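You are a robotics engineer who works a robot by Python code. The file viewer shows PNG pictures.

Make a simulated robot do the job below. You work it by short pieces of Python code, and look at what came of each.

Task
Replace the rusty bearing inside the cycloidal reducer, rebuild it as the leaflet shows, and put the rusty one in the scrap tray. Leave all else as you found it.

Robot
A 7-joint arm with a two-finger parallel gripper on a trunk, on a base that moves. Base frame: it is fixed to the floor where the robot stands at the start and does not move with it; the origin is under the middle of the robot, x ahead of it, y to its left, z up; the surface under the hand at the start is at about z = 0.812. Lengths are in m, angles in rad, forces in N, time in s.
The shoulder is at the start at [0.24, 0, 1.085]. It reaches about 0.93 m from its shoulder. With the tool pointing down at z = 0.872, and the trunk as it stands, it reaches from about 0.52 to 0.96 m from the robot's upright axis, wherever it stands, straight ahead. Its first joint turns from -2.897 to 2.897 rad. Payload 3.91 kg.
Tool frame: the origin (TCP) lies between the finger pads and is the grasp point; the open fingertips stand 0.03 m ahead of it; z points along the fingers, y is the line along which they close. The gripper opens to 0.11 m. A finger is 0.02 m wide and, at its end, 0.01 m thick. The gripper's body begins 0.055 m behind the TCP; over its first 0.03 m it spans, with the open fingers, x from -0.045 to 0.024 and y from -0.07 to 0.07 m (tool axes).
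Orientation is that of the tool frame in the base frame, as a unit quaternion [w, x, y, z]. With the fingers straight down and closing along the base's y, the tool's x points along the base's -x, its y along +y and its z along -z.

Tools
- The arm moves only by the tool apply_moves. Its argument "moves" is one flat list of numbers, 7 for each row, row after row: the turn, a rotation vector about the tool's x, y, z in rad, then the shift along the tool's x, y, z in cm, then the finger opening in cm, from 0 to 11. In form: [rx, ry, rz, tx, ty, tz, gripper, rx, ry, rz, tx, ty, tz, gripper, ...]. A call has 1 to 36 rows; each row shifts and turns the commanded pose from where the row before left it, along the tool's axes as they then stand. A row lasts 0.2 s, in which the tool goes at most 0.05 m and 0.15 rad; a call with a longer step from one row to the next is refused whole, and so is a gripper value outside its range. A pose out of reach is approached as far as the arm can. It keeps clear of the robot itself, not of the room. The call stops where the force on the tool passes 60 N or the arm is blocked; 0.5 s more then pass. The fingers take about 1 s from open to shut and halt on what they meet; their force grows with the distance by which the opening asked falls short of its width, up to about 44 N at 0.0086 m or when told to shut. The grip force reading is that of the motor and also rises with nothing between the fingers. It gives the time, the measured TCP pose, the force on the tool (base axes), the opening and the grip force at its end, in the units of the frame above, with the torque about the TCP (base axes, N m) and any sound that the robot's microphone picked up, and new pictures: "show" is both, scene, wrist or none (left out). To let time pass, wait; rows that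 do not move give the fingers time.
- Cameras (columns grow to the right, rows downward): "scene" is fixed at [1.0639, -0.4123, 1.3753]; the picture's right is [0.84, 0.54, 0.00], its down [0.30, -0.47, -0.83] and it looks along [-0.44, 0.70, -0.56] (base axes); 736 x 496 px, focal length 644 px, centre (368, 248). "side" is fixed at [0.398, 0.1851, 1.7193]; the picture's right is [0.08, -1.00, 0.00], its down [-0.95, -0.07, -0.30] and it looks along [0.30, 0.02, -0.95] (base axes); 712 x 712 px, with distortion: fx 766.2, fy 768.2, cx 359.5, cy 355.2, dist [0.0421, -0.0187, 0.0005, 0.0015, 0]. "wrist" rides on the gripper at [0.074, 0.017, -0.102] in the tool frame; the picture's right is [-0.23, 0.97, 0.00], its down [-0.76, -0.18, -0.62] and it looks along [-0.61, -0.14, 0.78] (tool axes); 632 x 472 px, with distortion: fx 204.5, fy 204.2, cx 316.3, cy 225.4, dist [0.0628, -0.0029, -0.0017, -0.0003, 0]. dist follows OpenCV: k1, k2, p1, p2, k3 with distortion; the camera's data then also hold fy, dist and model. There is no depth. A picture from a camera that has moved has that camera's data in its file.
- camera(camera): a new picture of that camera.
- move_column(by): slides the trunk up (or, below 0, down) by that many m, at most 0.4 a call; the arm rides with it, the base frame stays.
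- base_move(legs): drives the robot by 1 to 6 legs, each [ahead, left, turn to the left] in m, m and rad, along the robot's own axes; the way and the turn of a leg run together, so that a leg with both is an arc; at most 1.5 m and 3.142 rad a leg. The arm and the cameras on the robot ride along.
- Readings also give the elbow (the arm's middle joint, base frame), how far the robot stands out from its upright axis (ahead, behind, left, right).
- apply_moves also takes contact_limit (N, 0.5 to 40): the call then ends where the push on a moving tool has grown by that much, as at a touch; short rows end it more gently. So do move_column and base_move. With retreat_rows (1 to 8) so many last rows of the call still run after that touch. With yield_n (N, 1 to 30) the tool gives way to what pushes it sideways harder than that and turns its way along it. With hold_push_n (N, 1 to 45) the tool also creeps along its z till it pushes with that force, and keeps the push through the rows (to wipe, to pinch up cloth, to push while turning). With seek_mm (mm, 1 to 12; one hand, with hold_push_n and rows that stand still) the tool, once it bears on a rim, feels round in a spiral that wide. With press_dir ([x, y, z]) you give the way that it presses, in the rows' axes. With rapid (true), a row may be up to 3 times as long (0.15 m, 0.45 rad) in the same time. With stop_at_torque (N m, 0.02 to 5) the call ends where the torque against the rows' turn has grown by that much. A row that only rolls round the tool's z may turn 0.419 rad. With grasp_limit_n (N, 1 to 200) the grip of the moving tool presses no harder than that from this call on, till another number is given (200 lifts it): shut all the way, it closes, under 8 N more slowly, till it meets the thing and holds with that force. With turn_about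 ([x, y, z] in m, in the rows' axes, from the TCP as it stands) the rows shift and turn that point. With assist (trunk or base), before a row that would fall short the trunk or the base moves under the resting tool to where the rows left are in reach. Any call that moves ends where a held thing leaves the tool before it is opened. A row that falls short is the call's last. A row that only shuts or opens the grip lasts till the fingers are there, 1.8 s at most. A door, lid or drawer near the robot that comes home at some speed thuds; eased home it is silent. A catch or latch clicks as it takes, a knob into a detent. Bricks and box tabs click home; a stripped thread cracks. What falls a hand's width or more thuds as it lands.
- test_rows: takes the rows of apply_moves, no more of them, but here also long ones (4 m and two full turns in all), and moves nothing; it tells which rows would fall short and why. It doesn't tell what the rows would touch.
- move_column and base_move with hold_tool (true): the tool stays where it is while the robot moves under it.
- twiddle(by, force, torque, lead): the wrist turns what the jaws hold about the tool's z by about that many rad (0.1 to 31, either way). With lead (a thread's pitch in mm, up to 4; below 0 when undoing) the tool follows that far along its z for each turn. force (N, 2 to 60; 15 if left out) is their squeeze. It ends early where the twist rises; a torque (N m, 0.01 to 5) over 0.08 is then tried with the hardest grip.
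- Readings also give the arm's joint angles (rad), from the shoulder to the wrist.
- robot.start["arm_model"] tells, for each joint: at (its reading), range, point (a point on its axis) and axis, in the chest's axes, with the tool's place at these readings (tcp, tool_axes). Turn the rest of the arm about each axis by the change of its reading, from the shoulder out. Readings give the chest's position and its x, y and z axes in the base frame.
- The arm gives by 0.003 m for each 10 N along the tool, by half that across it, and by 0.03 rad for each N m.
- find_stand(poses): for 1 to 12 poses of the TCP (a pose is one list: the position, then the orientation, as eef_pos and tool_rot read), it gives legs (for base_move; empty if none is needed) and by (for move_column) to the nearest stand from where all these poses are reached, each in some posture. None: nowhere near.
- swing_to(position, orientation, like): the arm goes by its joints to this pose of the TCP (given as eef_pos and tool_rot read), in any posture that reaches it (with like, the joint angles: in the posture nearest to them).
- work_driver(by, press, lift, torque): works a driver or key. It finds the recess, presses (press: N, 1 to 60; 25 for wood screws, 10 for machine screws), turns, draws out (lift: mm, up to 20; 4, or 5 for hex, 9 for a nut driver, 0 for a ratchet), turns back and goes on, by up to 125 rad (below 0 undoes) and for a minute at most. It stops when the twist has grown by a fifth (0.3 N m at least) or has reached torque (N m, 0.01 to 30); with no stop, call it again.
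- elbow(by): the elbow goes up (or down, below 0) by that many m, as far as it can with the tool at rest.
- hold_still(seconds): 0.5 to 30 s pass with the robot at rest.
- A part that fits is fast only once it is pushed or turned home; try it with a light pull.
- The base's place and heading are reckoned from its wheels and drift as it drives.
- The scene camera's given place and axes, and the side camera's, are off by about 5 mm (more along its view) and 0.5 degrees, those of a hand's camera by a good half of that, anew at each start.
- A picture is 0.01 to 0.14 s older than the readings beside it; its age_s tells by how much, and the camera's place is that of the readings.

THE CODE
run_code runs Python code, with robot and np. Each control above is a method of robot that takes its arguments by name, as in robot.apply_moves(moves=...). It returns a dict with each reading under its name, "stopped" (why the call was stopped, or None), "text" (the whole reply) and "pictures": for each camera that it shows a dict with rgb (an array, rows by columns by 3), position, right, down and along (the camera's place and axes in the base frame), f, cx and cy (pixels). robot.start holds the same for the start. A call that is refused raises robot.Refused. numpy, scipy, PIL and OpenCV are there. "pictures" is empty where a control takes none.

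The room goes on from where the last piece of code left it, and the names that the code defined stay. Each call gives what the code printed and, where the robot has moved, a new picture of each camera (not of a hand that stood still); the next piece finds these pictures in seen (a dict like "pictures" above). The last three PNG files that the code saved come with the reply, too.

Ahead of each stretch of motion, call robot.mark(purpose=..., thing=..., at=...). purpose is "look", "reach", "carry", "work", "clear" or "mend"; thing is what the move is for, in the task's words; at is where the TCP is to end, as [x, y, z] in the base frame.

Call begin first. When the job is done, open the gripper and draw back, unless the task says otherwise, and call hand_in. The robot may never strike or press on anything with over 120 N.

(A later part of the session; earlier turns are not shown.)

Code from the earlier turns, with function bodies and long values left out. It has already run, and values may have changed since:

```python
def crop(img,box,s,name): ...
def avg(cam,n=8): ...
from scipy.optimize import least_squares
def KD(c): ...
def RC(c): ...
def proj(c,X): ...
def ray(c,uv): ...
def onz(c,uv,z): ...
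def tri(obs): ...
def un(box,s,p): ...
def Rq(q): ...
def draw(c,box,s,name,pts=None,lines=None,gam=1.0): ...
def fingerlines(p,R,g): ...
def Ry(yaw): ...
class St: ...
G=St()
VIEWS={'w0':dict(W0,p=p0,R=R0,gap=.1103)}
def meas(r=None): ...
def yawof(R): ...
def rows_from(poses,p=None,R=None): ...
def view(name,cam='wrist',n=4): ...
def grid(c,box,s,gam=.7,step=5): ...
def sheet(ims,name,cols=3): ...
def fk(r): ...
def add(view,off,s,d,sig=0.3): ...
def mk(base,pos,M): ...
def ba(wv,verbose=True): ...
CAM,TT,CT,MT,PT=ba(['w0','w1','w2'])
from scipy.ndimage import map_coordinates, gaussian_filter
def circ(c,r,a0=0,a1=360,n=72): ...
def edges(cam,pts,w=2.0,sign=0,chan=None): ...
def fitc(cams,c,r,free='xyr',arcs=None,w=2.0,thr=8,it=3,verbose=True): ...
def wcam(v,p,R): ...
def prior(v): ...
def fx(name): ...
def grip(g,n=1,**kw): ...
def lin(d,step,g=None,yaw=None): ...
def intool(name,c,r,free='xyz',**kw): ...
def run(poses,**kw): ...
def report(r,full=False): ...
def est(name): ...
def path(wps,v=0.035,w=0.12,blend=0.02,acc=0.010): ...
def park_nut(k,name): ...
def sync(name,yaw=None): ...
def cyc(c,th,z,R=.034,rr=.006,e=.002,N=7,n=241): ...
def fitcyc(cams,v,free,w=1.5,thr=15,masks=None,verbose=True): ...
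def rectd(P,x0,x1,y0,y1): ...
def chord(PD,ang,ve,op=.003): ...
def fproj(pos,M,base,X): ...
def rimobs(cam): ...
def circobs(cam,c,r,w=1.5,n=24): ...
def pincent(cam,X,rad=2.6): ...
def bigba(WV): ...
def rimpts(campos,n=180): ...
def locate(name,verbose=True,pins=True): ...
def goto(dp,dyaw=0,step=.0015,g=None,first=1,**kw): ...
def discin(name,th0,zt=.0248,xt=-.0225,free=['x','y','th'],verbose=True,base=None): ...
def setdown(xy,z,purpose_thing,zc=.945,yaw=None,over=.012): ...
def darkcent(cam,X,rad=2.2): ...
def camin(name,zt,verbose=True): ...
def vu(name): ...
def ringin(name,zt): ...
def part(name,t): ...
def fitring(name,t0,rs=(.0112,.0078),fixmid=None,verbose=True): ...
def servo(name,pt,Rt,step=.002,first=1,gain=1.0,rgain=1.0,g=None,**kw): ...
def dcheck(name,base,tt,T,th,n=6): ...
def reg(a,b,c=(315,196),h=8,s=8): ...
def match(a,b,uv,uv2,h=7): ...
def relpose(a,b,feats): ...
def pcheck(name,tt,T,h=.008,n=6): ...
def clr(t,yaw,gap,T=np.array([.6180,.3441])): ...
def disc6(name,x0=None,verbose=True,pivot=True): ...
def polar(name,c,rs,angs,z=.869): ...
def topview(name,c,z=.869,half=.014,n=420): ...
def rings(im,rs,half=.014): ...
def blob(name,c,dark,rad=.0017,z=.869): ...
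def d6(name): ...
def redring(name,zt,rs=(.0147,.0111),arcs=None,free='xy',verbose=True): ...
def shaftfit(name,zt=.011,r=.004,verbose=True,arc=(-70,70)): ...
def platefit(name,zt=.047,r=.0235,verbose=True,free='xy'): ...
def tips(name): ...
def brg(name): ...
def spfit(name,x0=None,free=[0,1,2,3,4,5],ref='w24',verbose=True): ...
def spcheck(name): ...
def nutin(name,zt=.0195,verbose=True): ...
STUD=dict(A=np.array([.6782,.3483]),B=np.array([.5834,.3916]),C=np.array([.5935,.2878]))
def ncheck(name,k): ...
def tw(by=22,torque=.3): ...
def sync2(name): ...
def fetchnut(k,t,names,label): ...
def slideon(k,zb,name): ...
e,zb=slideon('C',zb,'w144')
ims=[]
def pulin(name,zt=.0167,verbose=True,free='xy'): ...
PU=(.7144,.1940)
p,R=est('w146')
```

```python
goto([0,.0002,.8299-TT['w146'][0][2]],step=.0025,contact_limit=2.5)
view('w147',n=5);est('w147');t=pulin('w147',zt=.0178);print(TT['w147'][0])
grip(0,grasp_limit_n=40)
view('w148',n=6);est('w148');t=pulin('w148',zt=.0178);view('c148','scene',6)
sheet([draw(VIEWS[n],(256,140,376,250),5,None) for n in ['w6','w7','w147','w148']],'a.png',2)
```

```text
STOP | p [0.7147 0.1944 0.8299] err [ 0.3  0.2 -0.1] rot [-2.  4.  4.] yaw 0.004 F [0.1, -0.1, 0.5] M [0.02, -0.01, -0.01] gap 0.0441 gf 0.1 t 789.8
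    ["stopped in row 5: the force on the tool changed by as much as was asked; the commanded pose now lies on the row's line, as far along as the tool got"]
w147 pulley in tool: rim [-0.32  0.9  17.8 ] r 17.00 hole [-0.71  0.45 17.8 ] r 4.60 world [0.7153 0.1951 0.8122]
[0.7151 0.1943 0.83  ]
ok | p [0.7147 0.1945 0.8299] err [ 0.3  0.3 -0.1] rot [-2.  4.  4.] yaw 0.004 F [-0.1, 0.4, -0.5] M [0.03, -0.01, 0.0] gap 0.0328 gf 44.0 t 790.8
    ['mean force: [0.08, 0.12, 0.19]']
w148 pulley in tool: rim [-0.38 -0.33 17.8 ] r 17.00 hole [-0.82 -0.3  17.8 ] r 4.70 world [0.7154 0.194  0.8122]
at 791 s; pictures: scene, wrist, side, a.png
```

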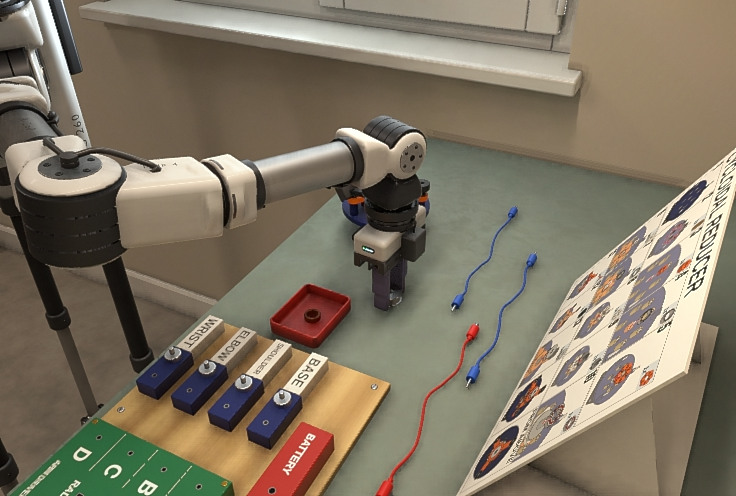

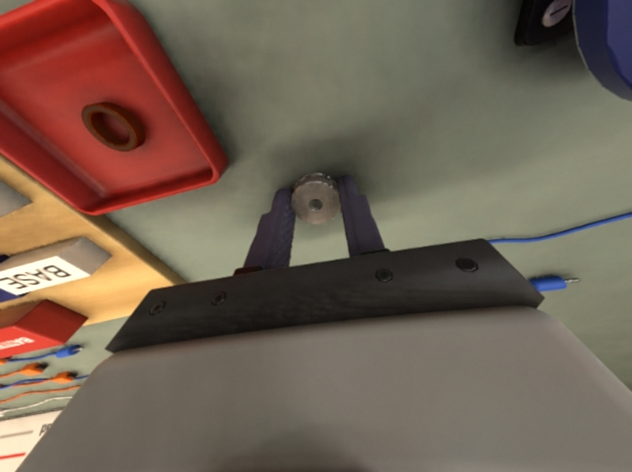

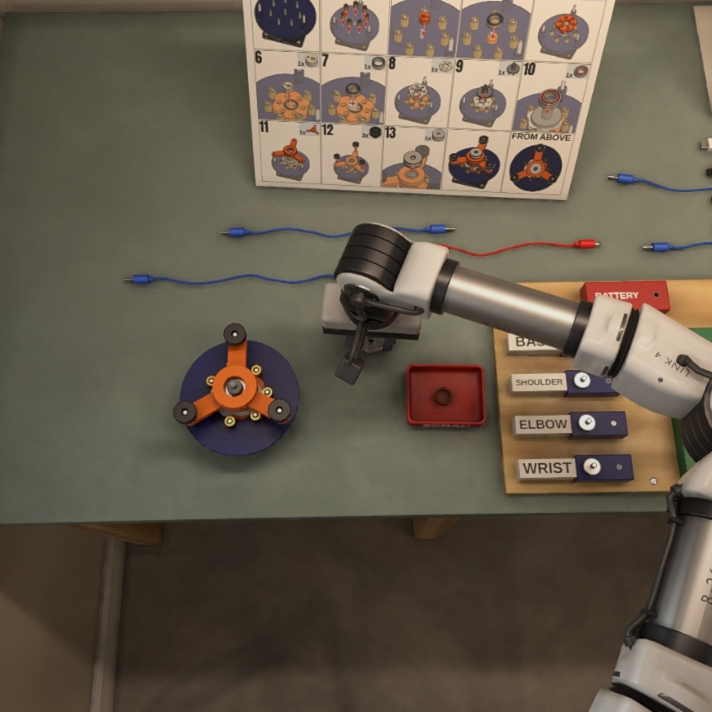

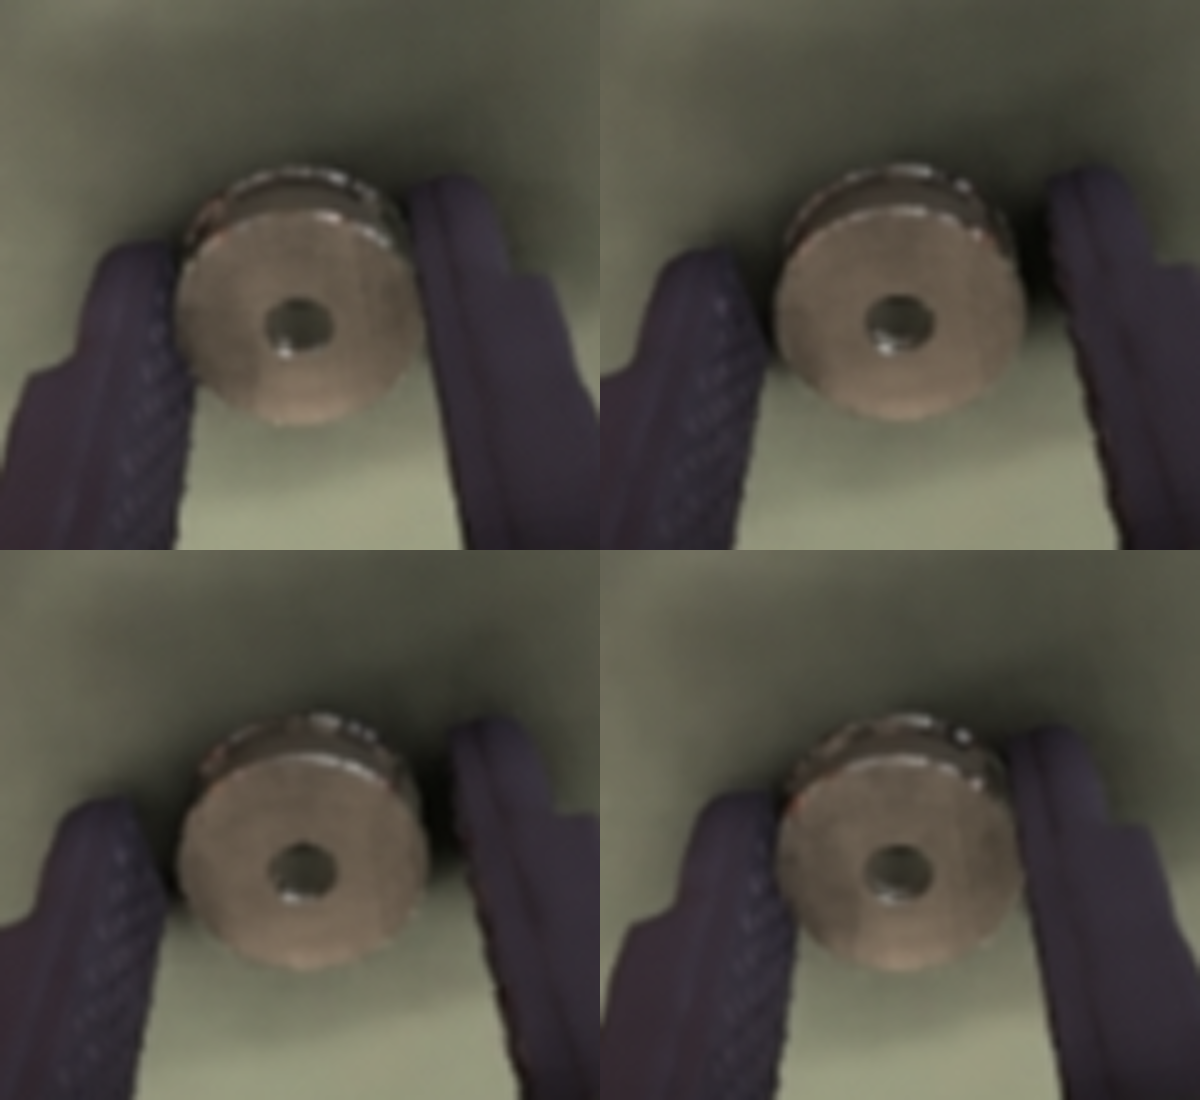

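```python
SH=np.array([.6184,.3425]); tpl=np.array([-.0004,-.00015,.0178])
tp=SH-(Ry(0)@tpl)[:2]
robot.mark(purpose='carry',thing='pulley',at=[*tp,.927])
run(path([((*G.p[:2],.955),None,None),((*tp,.957),None,None),((*tp,.9405),None,None)],blend=.014,acc=.008,v=.035))
def plcheck(name):
    view(name,n=6);p,R=locate(name);t=pulin(name,zt=.0178);b=p+R@(tpl+[0,0,.014]);e=SH-b[:2]
    c,r=fitc([CAM[name]],[*SH,.8947],.025,'xy',arcs=[[(130,230)]],verbose=False)
    print('   need',(e*1000).round(2),'bottom %.4f'%b[2],'hub',((c[:2]-SH)*1000).round(2));return e,b[2]
e,zb=plcheck('w149')
sheet([draw(VIEWS[n],(256,130,376,240),6,None) for n in ['w5','w149']],'a.png',2)
```

```text
ok | p [0.6181 0.3424 0.9417] err [ 0.1 -0.3  1.2] rot [-2.  4.  4.] yaw 0.004 F [0.2, 0.2, 0.0] M [0.01, -0.02, 0.0] gap 0.0328 gf 43.8 t 794.0
w149 true p [0.6188 0.3428 0.9407] tip-AX mm [ 0.49 -0.03] corr [ 0.8 -0.1 -0.7  0.1 -0.5  0. ] vs cmd [0.83 0.11 0.21] tilt [-3.4 -1.2] yaw 0.0053 n 102 1
w149 pulley in tool: rim [-0.5   0.06 17.8 ] r 17.00 hole [-0.57  0.42 17.8 ] r 4.55 world [0.6193 0.3428 0.9229]
   need [-0.72 -0.07] bottom 0.9089 hub [-0.03  0.11]
at 794 s; pictures: scene, wrist, side, a.png
```

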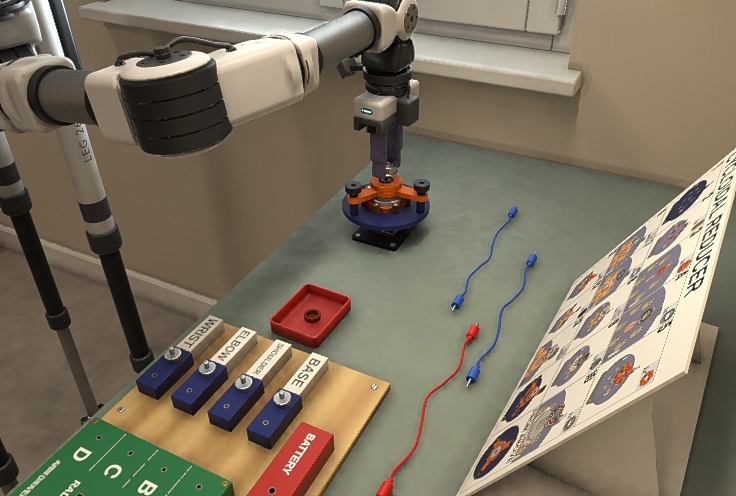

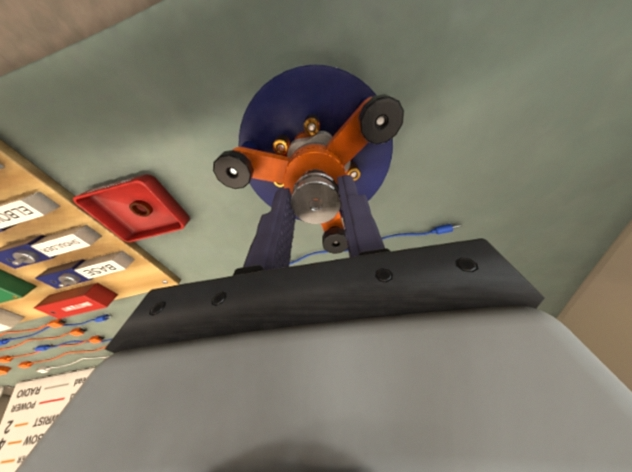

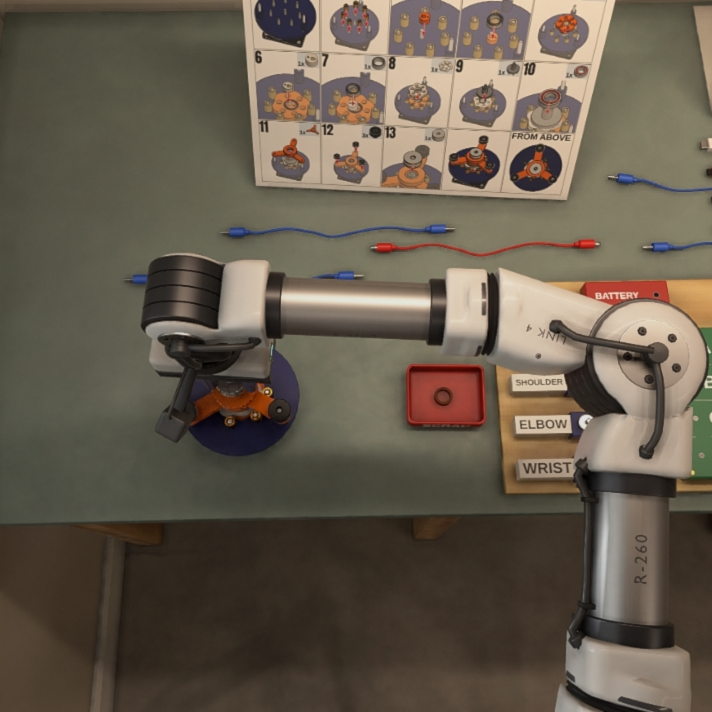

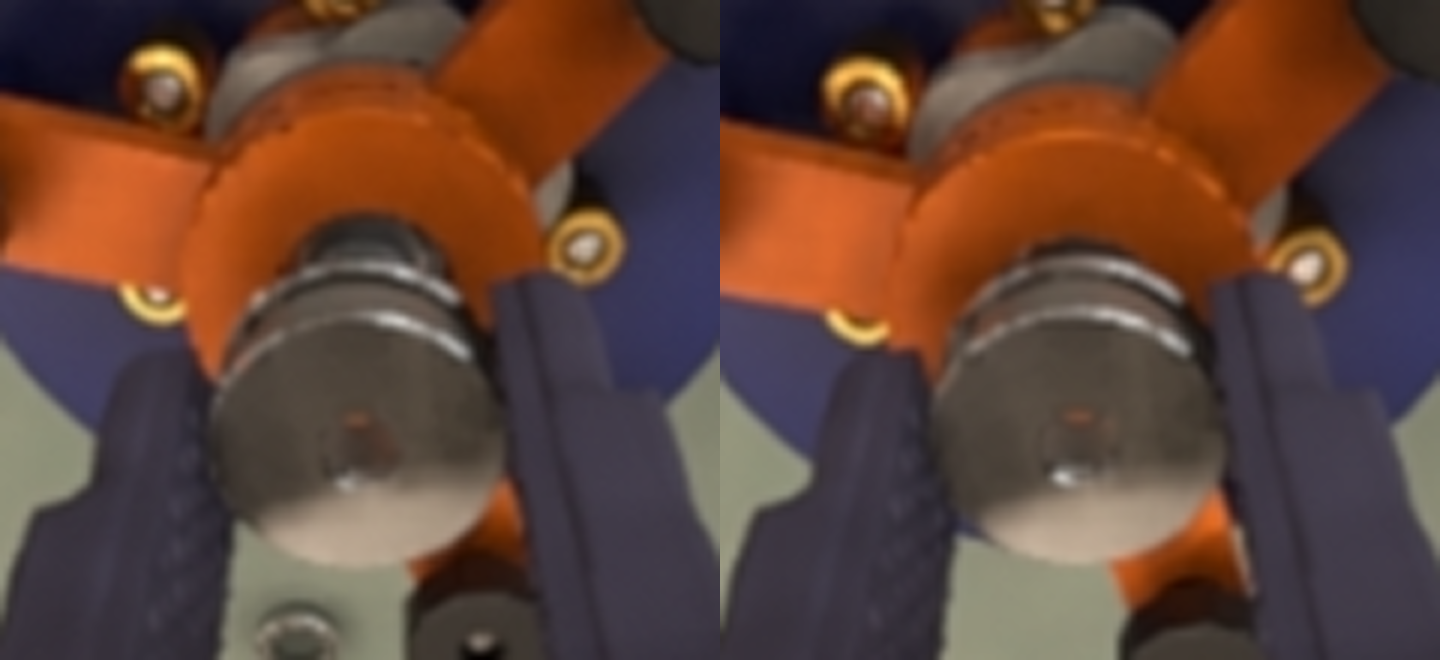

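```python
goto([-.00035,0,-.0028],step=.0014,contact_limit=2.0)
e,zb=plcheck('w150')
if np.linalg.norm(e)<.0004 and not G.last['stopped']:
    ps=lin([0,0,-.0032],.0008); z0=ps[-1][0]; ps+=[(z0-[0,0,.001*(i+1)],G.R.copy(),0) for i in range(9)]
    run(ps,contact_limit=2.5)
    e,zb=plcheck('w151')
```

```text
ok | p [0.6186 0.3418 0.9373] err [ 1.  -0.9 -0.4] rot [-2.  4.  4.] yaw 0.004 F [0.6, 0.7, 0.6] M [-0.01, -0.02, 0.03] gap 0.0328 gf 44.0 t 794.7
w150 true p [0.618  0.3419 0.9381] tip-AX mm [-0.37 -0.82] corr [-0.7  0.1  1.1 -0.1  0.2  0.1] vs cmd [ 0.35 -0.7   0.38] tilt [-4.5 -0.6] yaw 0.0040 n 102 2
w150 pulley in tool: rim [-0.49 -0.12 17.8 ] r 17.00 hole [-0.71  0.45 17.8 ] r 4.63 world [0.6184 0.3418 0.9203]
   need [0.15 0.72] bottom 0.9063 hub [-0.05  0.22]
at 795 s; pictures: scene, wrist, side
```

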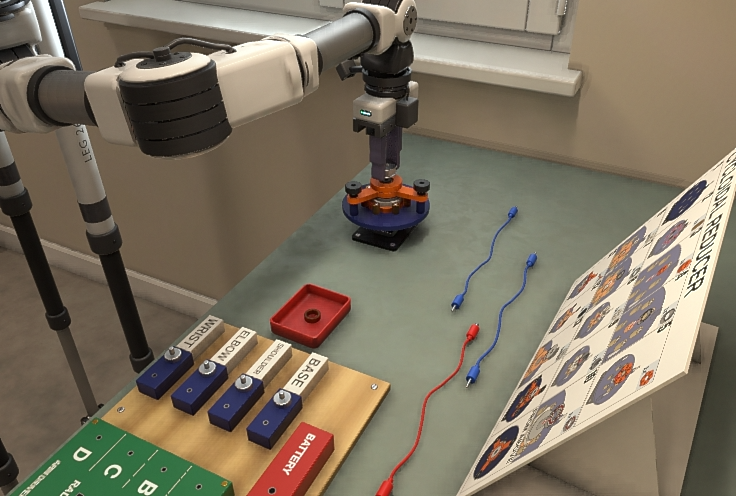

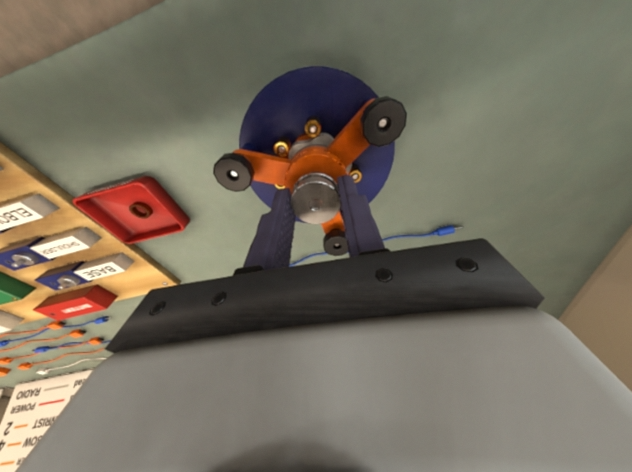

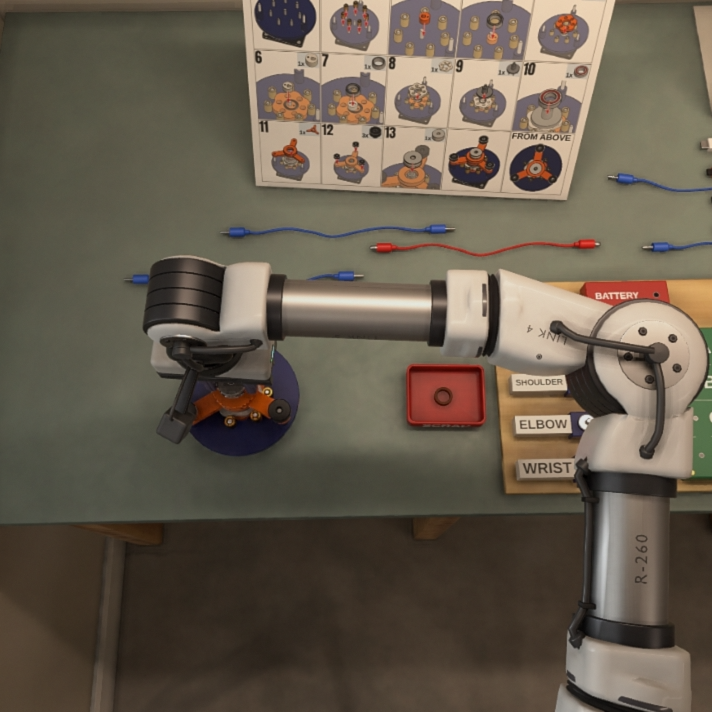

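```python
goto([0,.0003,-.0004],step=.0014,contact_limit=2.0)
e,zb=plcheck('w151')
if np.linalg.norm(e)<.00045 and not G.last['stopped']:
    ps=lin([0,0,-.0028],.0007); z0=ps[-1][0]; ps+=[(z0-[0,0,.001*(i+1)],G.R.copy(),0) for i in range(9)]
    run(ps,contact_limit=2.5)
    e,zb=plcheck('w152')
```

```text
ok | p [0.6185 0.3418 0.9373] err [ 0.9 -1.2  0. ] rot [-2.  4.  4.] yaw 0.004 F [-0.4, 0.4, -0.2] M [0.02, 0.02, 0.03] gap 0.0328 gf 44.1 t 795.1
w151 true p [0.6182 0.3422 0.9378] tip-AX mm [-0.17 -0.54] corr [-0.4  0.4  0.9  0.2  0.3  0.4] vs cmd [ 0.55 -0.73  0.53] tilt [-4.6 -0.4] yaw 0.0044 n 102 2
w151 pulley in tool: rim [-0.45 -0.02 17.8 ] r 17.00 hole [-0.62  0.37 17.8 ] r 4.57 world [0.6186 0.3422 0.92  ]
   need [-0.05  0.44] bottom 0.9060 hub [-0.16 -0.11]
STOP | p [0.6188 0.3431 0.9278] err [1.1 0.1 0. ] rot [-2.  4.  4.] yaw 0.004 F [0.8, -0.1, -0.1] M [0.0, 0.0, -0.02] gap 0.0328 gf 43.9 t 798.4
    ['heard: snap', "stopped in row 13: the force on the tool changed by as much as was asked; the commanded pose now lies on the row's line, as far along as the tool got"]
w152 true p [0.6178 0.3427 0.9271] tip-AX mm [-0.57 -0.09] corr [-1.  -0.  -0.   0.1 -0.3  0.1] vs cmd [ 0.13 -0.24 -0.7 ] tilt [-4.2 -1.6] yaw 0.0047 n 108 1
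w152 pulley in tool: rim [-0.64 -0.28 17.8 ] r 17.00 hole [-0.61 -0.34 17.8 ] r 4.37 world [0.6184 0.3424 0.9093]
   need [ 0.35 -0.01] bottom 0.8953 hub [ 0.55 -1.26]
at 798 s; pictures: scene, wrist, side
```

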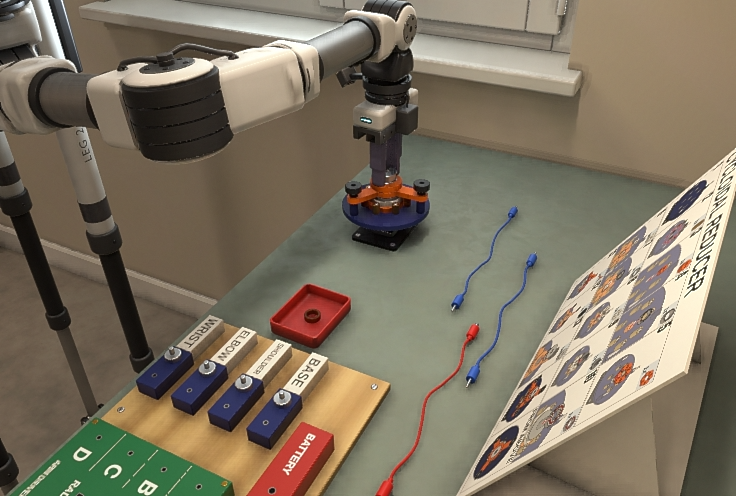

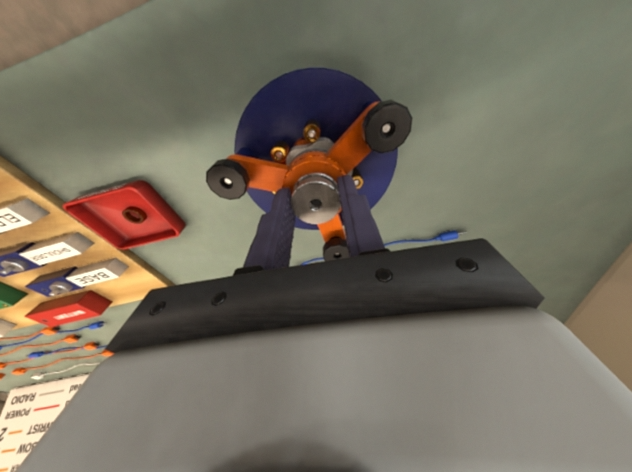

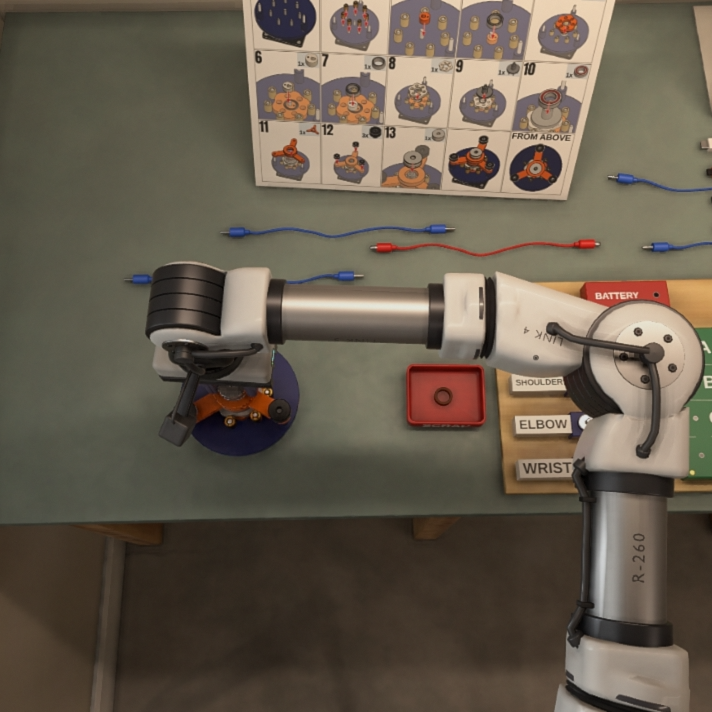

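```python
robot.mark(purpose='work',thing='pulley',at=[*G.p[:2],.927])
z0=G.p[2]
run(lin([0,0,-.003],.001)+[(G.p+[0,0,-.003],G.R.copy(),0)]*2)
e,zb=plcheck('w153')
ps=lin([0,0,z0+.0006-G.p[2]],.0012); ps+=[ps[-1]]*2
run(ps)
e,zb=plcheck('w154')
```

```text
ok | p [0.6188 0.3431 0.9273] err [1.1 0.1 2.5] rot [0. 2. 4.] yaw 0.004 F [-0.3, 0.1, 4.1] M [-0.02, 0.01, 0.0] gap 0.0328 gf 43.7 t 799.4
    ['mean force: [0.12, -0.44, 4.36]']
w153 true p [0.6179 0.3426 0.9267] tip-AX mm [-0.43 -0.11] corr [-0.2 -0.2 -0.2 -0.1 -0.1  0.1] vs cmd [ 0.24 -0.33  1.88] tilt [-3.3  0.7] yaw 0.0044 n 108 1
w153 pulley in tool: rim [-0.64 -0.27 17.8 ] r 17.00 hole [-0.64 -0.15 17.8 ] r 4.36 world [0.6185 0.3424 0.9089]
   need [0.21 0.01] bottom 0.8949 hub [ 0.75 -1.25]
ok | p [0.6188 0.3431 0.928 ] err [ 1.1  0.1 -0.4] rot [-2.  4.  4.] yaw 0.004 F [0.0, -0.5, -0.7] M [-0.01, 0.03, -0.01] gap 0.0328 gf 44.0 t 800.5
    ['mean force: [0.02, -0.25, -0.75]']
w154 true p [0.6177 0.3427 0.9272] tip-AX mm [-0.62 -0.07] corr [-0.8  0.2 -0.5  0.1 -0.2  0. ] vs cmd [ 0.06 -0.21 -1.17] tilt [-3.2 -1.8] yaw 0.0043 n 109 1
w154 pulley in tool: rim [-0.65 -0.29 17.8 ] r 17.00 hole [-0.6  -0.32 17.8 ] r 4.37 world [0.6183 0.3424 0.9094]
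   need [ 0.4  -0.03] bottom 0.8954 hub [ 0.66 -0.99]
at 801 s; pictures: scene, wrist, side
```

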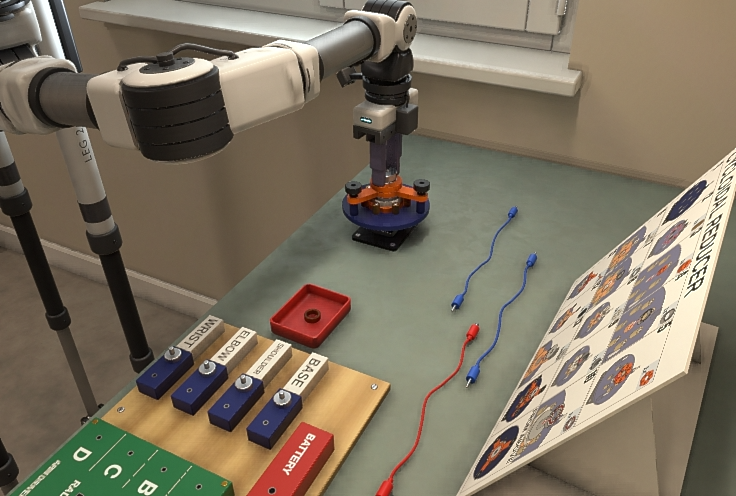

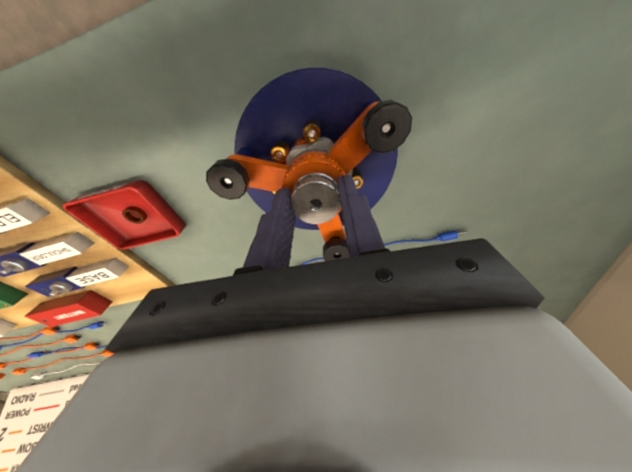

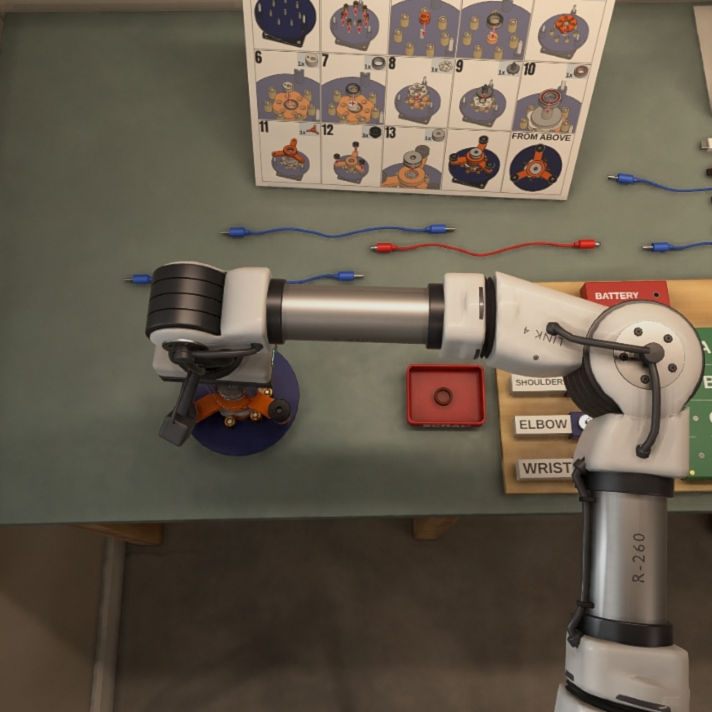

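```python
ps=lin([0,0,.0012],.0006); ps+=[ps[-1]]*2
run(ps)
e,zb=plcheck('w155')
```

```text
ok | p [0.6172 0.3418 0.928 ] err [-0.5 -1.2 -1.6] rot [-2.  4.  4.] yaw 0.004 F [-1.4, 0.4, -2.9] M [0.0, 0.0, 0.02] gap 0.0328 gf 44.1 t 801.4
    ['mean force: [-0.49, 0.34, -2.4]']
w155 true p [0.6178 0.3427 0.9278] tip-AX mm [-0.49 -0.07] corr [ 0.1  0.8 -0.1  0.5  0.1  0.3] vs cmd [ 0.19 -0.21 -1.77] tilt [-3.6 -1.7] yaw 0.0046 n 108 1
w155 pulley in tool: rim [-0.65 -0.26 17.8 ] r 17.00 hole [-0.59 -0.29 17.8 ] r 4.34 world [0.6184 0.3424 0.91  ]
   need [ 0.27 -0.03] bottom 0.8960 hub [ 0.58 -1.17]
at 801 s; pictures: scene, wrist, side
```

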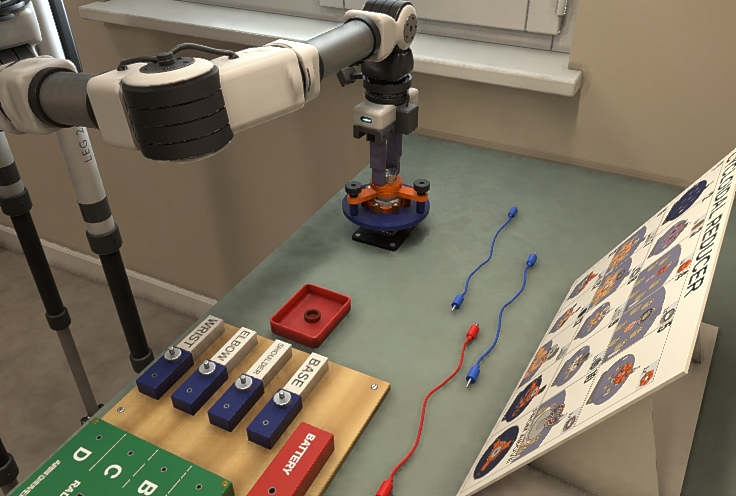

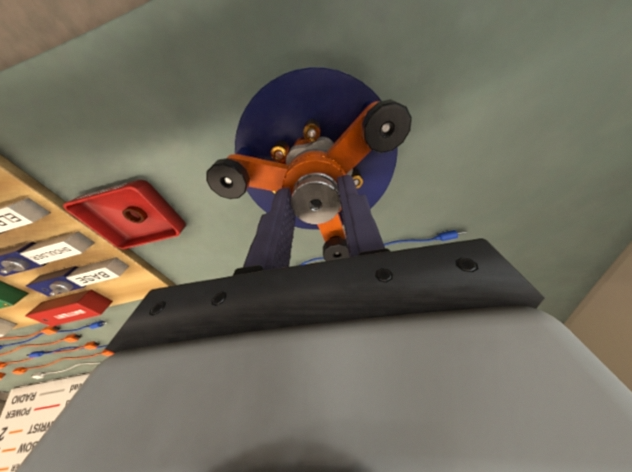

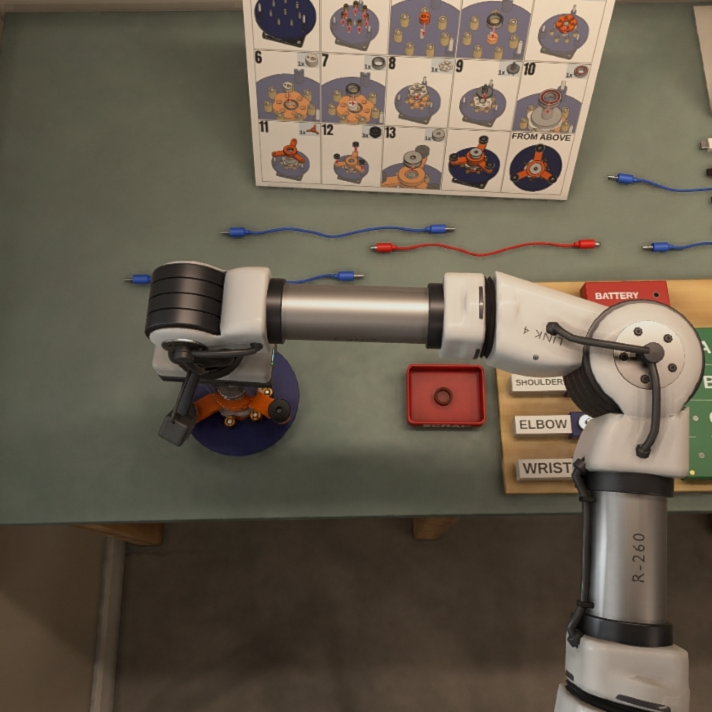

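```python
robot.mark(purpose='clear',thing='pulley',at=[.60,.27,1.04])
pz=G.p+[0,0,-.0022]
run([(G.p+[0,0,-.0011],G.R.copy(),0),(pz,G.R.copy(),0),(pz,G.R.copy(),4.8),(pz,G.R.copy(),4.8)])
view('w156',n=5);p,R=locate('w156');pulin('w156',zt=p[2]-.9093)
run(path([((*G.p[:2],.99),None,None),((.60,.27,1.04),None,8.0)],blend=.03,acc=.009,v=.035))
view('c157','scene',8);view('s157','side',8);view('w157',n=4)
sheet([draw(fx(n),(330,140,450,260),7,None) for n in ['c0','c157']],'a.png',2)
sheet([VIEWS['c0']['rgb'],VIEWS['c157']['rgb']],'b.png',2)
sheet([VIEWS['s0']['rgb'],VIEWS['s157']['rgb']],'c.png',2)
```

```text
ok | p [0.619  0.3423 0.9254] err [ 1.3 -0.7 -2. ] rot [-2.  4.  4.] yaw 0.004 F [0.7, -0.4, -0.3] M [0.02, 0.0, 0.0] gap 0.0479 gf 0.0 t 802.7
    ['mean force: [0.36, -0.06, -0.18]']
w156 true p [0.618  0.3429 0.9268] tip-AX mm [-0.38  0.06] corr [-0.4  0.6  0.5  0.2 -0.4  0.1] vs cmd [ 0.33 -0.09 -0.64] tilt [-4.2 -1.6] yaw 0.0040 n 110 1
w156 pulley in tool: rim [-0.23 -0.31 17.46] r 17.00 hole [-0.3  -0.28 17.45] r 4.46 world [0.6181 0.3425 0.9093]
ok | p [0.6004 0.2701 1.0391] err [ 0.4  0.1 -0.9] rot [0. 2. 4.] yaw 0.004 F [-0.2, -0.4, 0.8] M [0.01, -0.02, -0.01] gap 0.0798 gf 0.0 t 804.9
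at 805 s; pictures: scene, wrist, side, a.png, b.png, c.png
```

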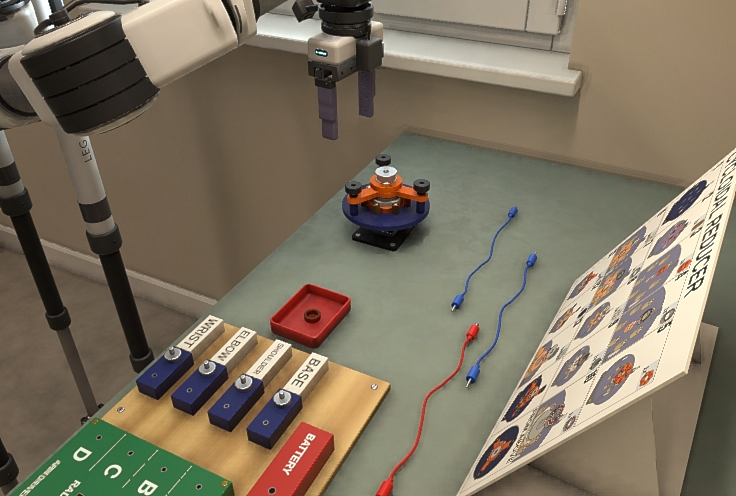

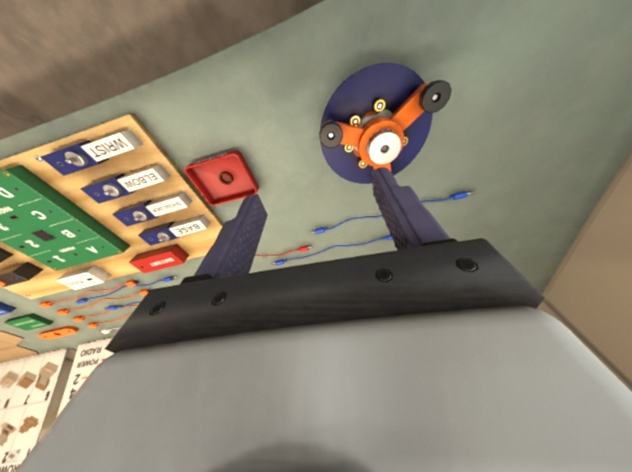

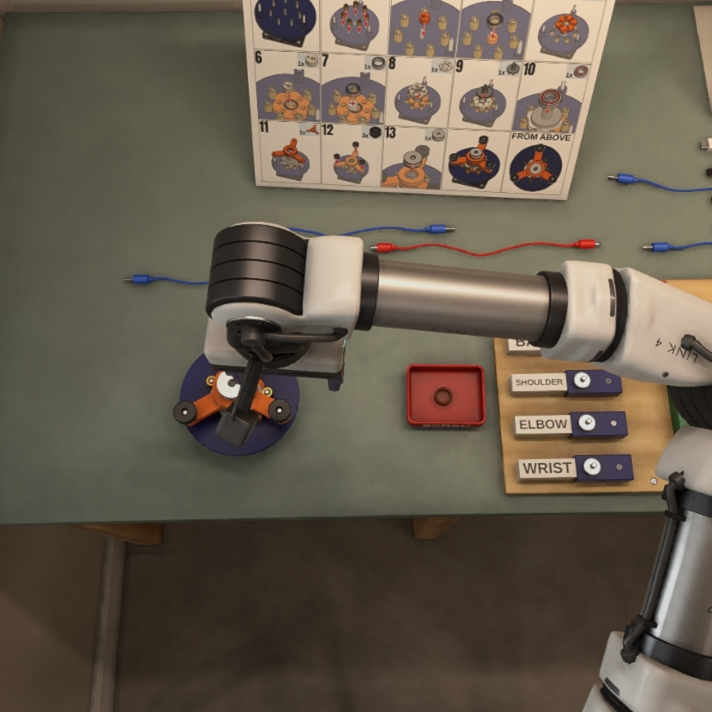

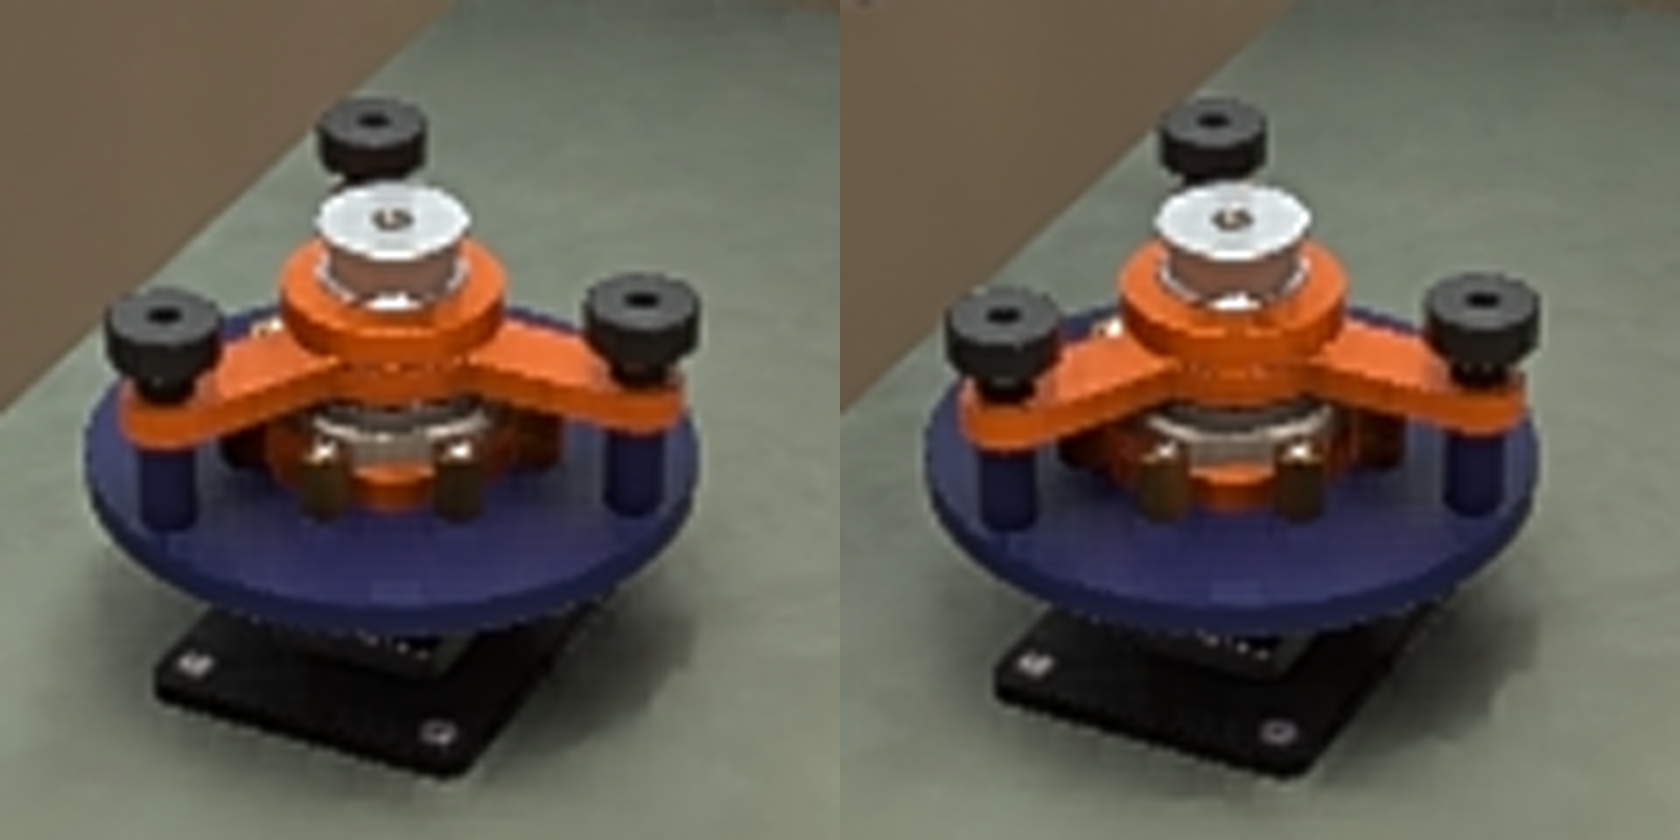

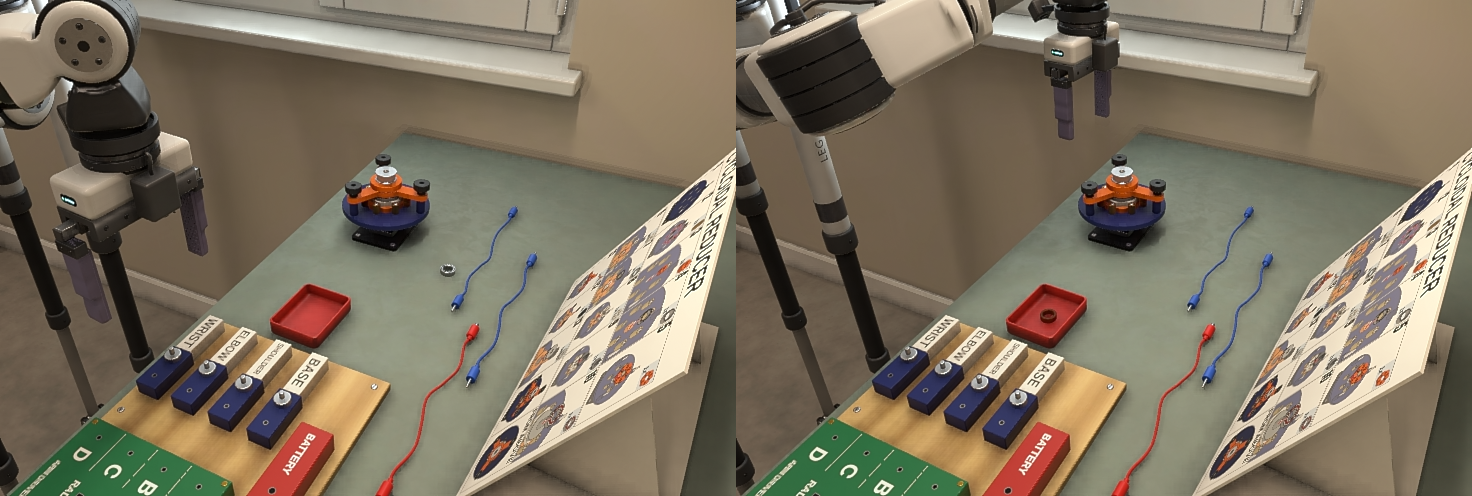

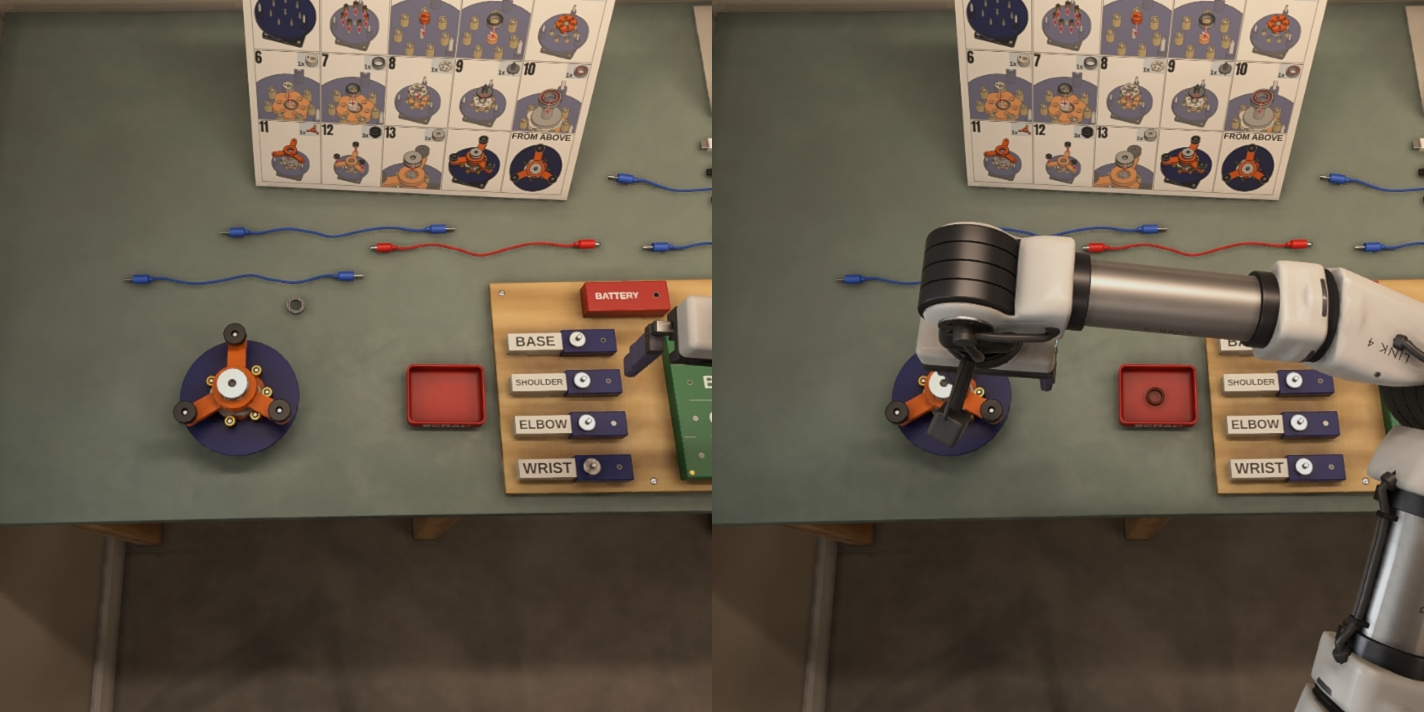

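```python
for k,c,r in [('A',[*STUD['A'],.9035],.0127),('B',[*STUD['B'],.9035],.0127),('C',[*STUD['C'],.9035],.0127),('pulley',[*SH,.9093],.017)]:
    zs=[fitc([fx(n)],c,r,'z',arcs=[[(60,180)]],w=1.5,thr=6,verbose=False)[0][2] for n in ['c0','c157']]
    print(k,np.round(zs,4),'diff mm %.2f'%((zs[1]-zs[0])*1000))
```

```text
A [0.9039 0.9039] diff mm 0.00
B [0.9034 0.9033] diff mm -0.12
C [0.9034 0.9042] diff mm 0.72
pulley [0.9097 0.9097] diff mm -0.01
at 805 s; pictures: none, as the robot has not moved
```

```python
from scipy.ndimage import shift as ndshift
def tm(a,b,uv,hw,hh):
    A=VIEWS[a]['rgb'].astype(float);B=VIEWS[b]['rgb'].astype(float)
    X,Y=np.meshgrid(np.arange(-hw,hw+1)+uv[0],np.arange(-hh,hh+1)+uv[1])
    sm=lambda I,d:np.stack([map_coordinates(I[...,j],[Y+d[1],X+d[0]],order=3) for j in range(3)],-1)
    def f(x): return (sm(A,-x[:2]/2)*x[2]+x[3]-sm(B,x[:2]/2)).ravel()
    return least_squares(f,[0,0,1,0.],loss='soft_l1',f_scale=5).x[:2]
ims=[]
for k in 'ABC':
    uv=proj(fx('c0'),[*STUD[k],.9035])[0]; dz=proj(fx('c0'),[*STUD[k],.9045])[0]-uv
    print(k,'px per mm',dz.round(2),'hole',tm('c0','c157',uv,3,2).round(2),'front edge',tm('c0','c157',uv+[0,5],5,2).round(2),'whole',tm('c0','c157',uv+[0,2],10,9).round(2))
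    u=uv.astype(int)
    ims+=[draw(fx(n),(u[0]-14,u[1]-10,u[0]+14,u[1]+22),18,None,lines=[circ([*STUD[k],.9035],.0127)],gam=.6) for n in ['c0','c157']]
sheet(ims[0::2]+ims[1::2],'a.png',3)
for n in ['w3','w4','w152','w156']:
    print(n,[ (k,fitc([CAM[n]],[*STUD[k],.9035],.0127,'z',arcs=[[a]],w=2,verbose=False)[0][2].round(4)) for k,a in [('B',(30,140)),('C',(230,320))]])
```

```text
A px per mm [ 0.03 -0.58] hole [0.08 0.02] front edge [-0.06 -0.05] whole [-0.02  0.  ]
B px per mm [ 0.01 -0.56] hole [-0.03  0.02] front edge [0.22 0.01] whole [ 0.02 -0.02]
C px per mm [-0.01 -0.58] hole [-0.06  0.02] front edge [ 0.18 -0.01] whole [-0.08 -0.  ]
w3 [('B', np.float64(0.9029)), ('C', np.float64(0.9031))]
w4 [('B', np.float64(0.903)), ('C', np.float64(0.9032))]
w152 [('B', np.float64(0.9029)), ('C', np.float64(0.9031))]
w156 [('B', np.float64(0.903)), ('C', np.float64(0.9031))]
at 805 s; pictures: a.png
```

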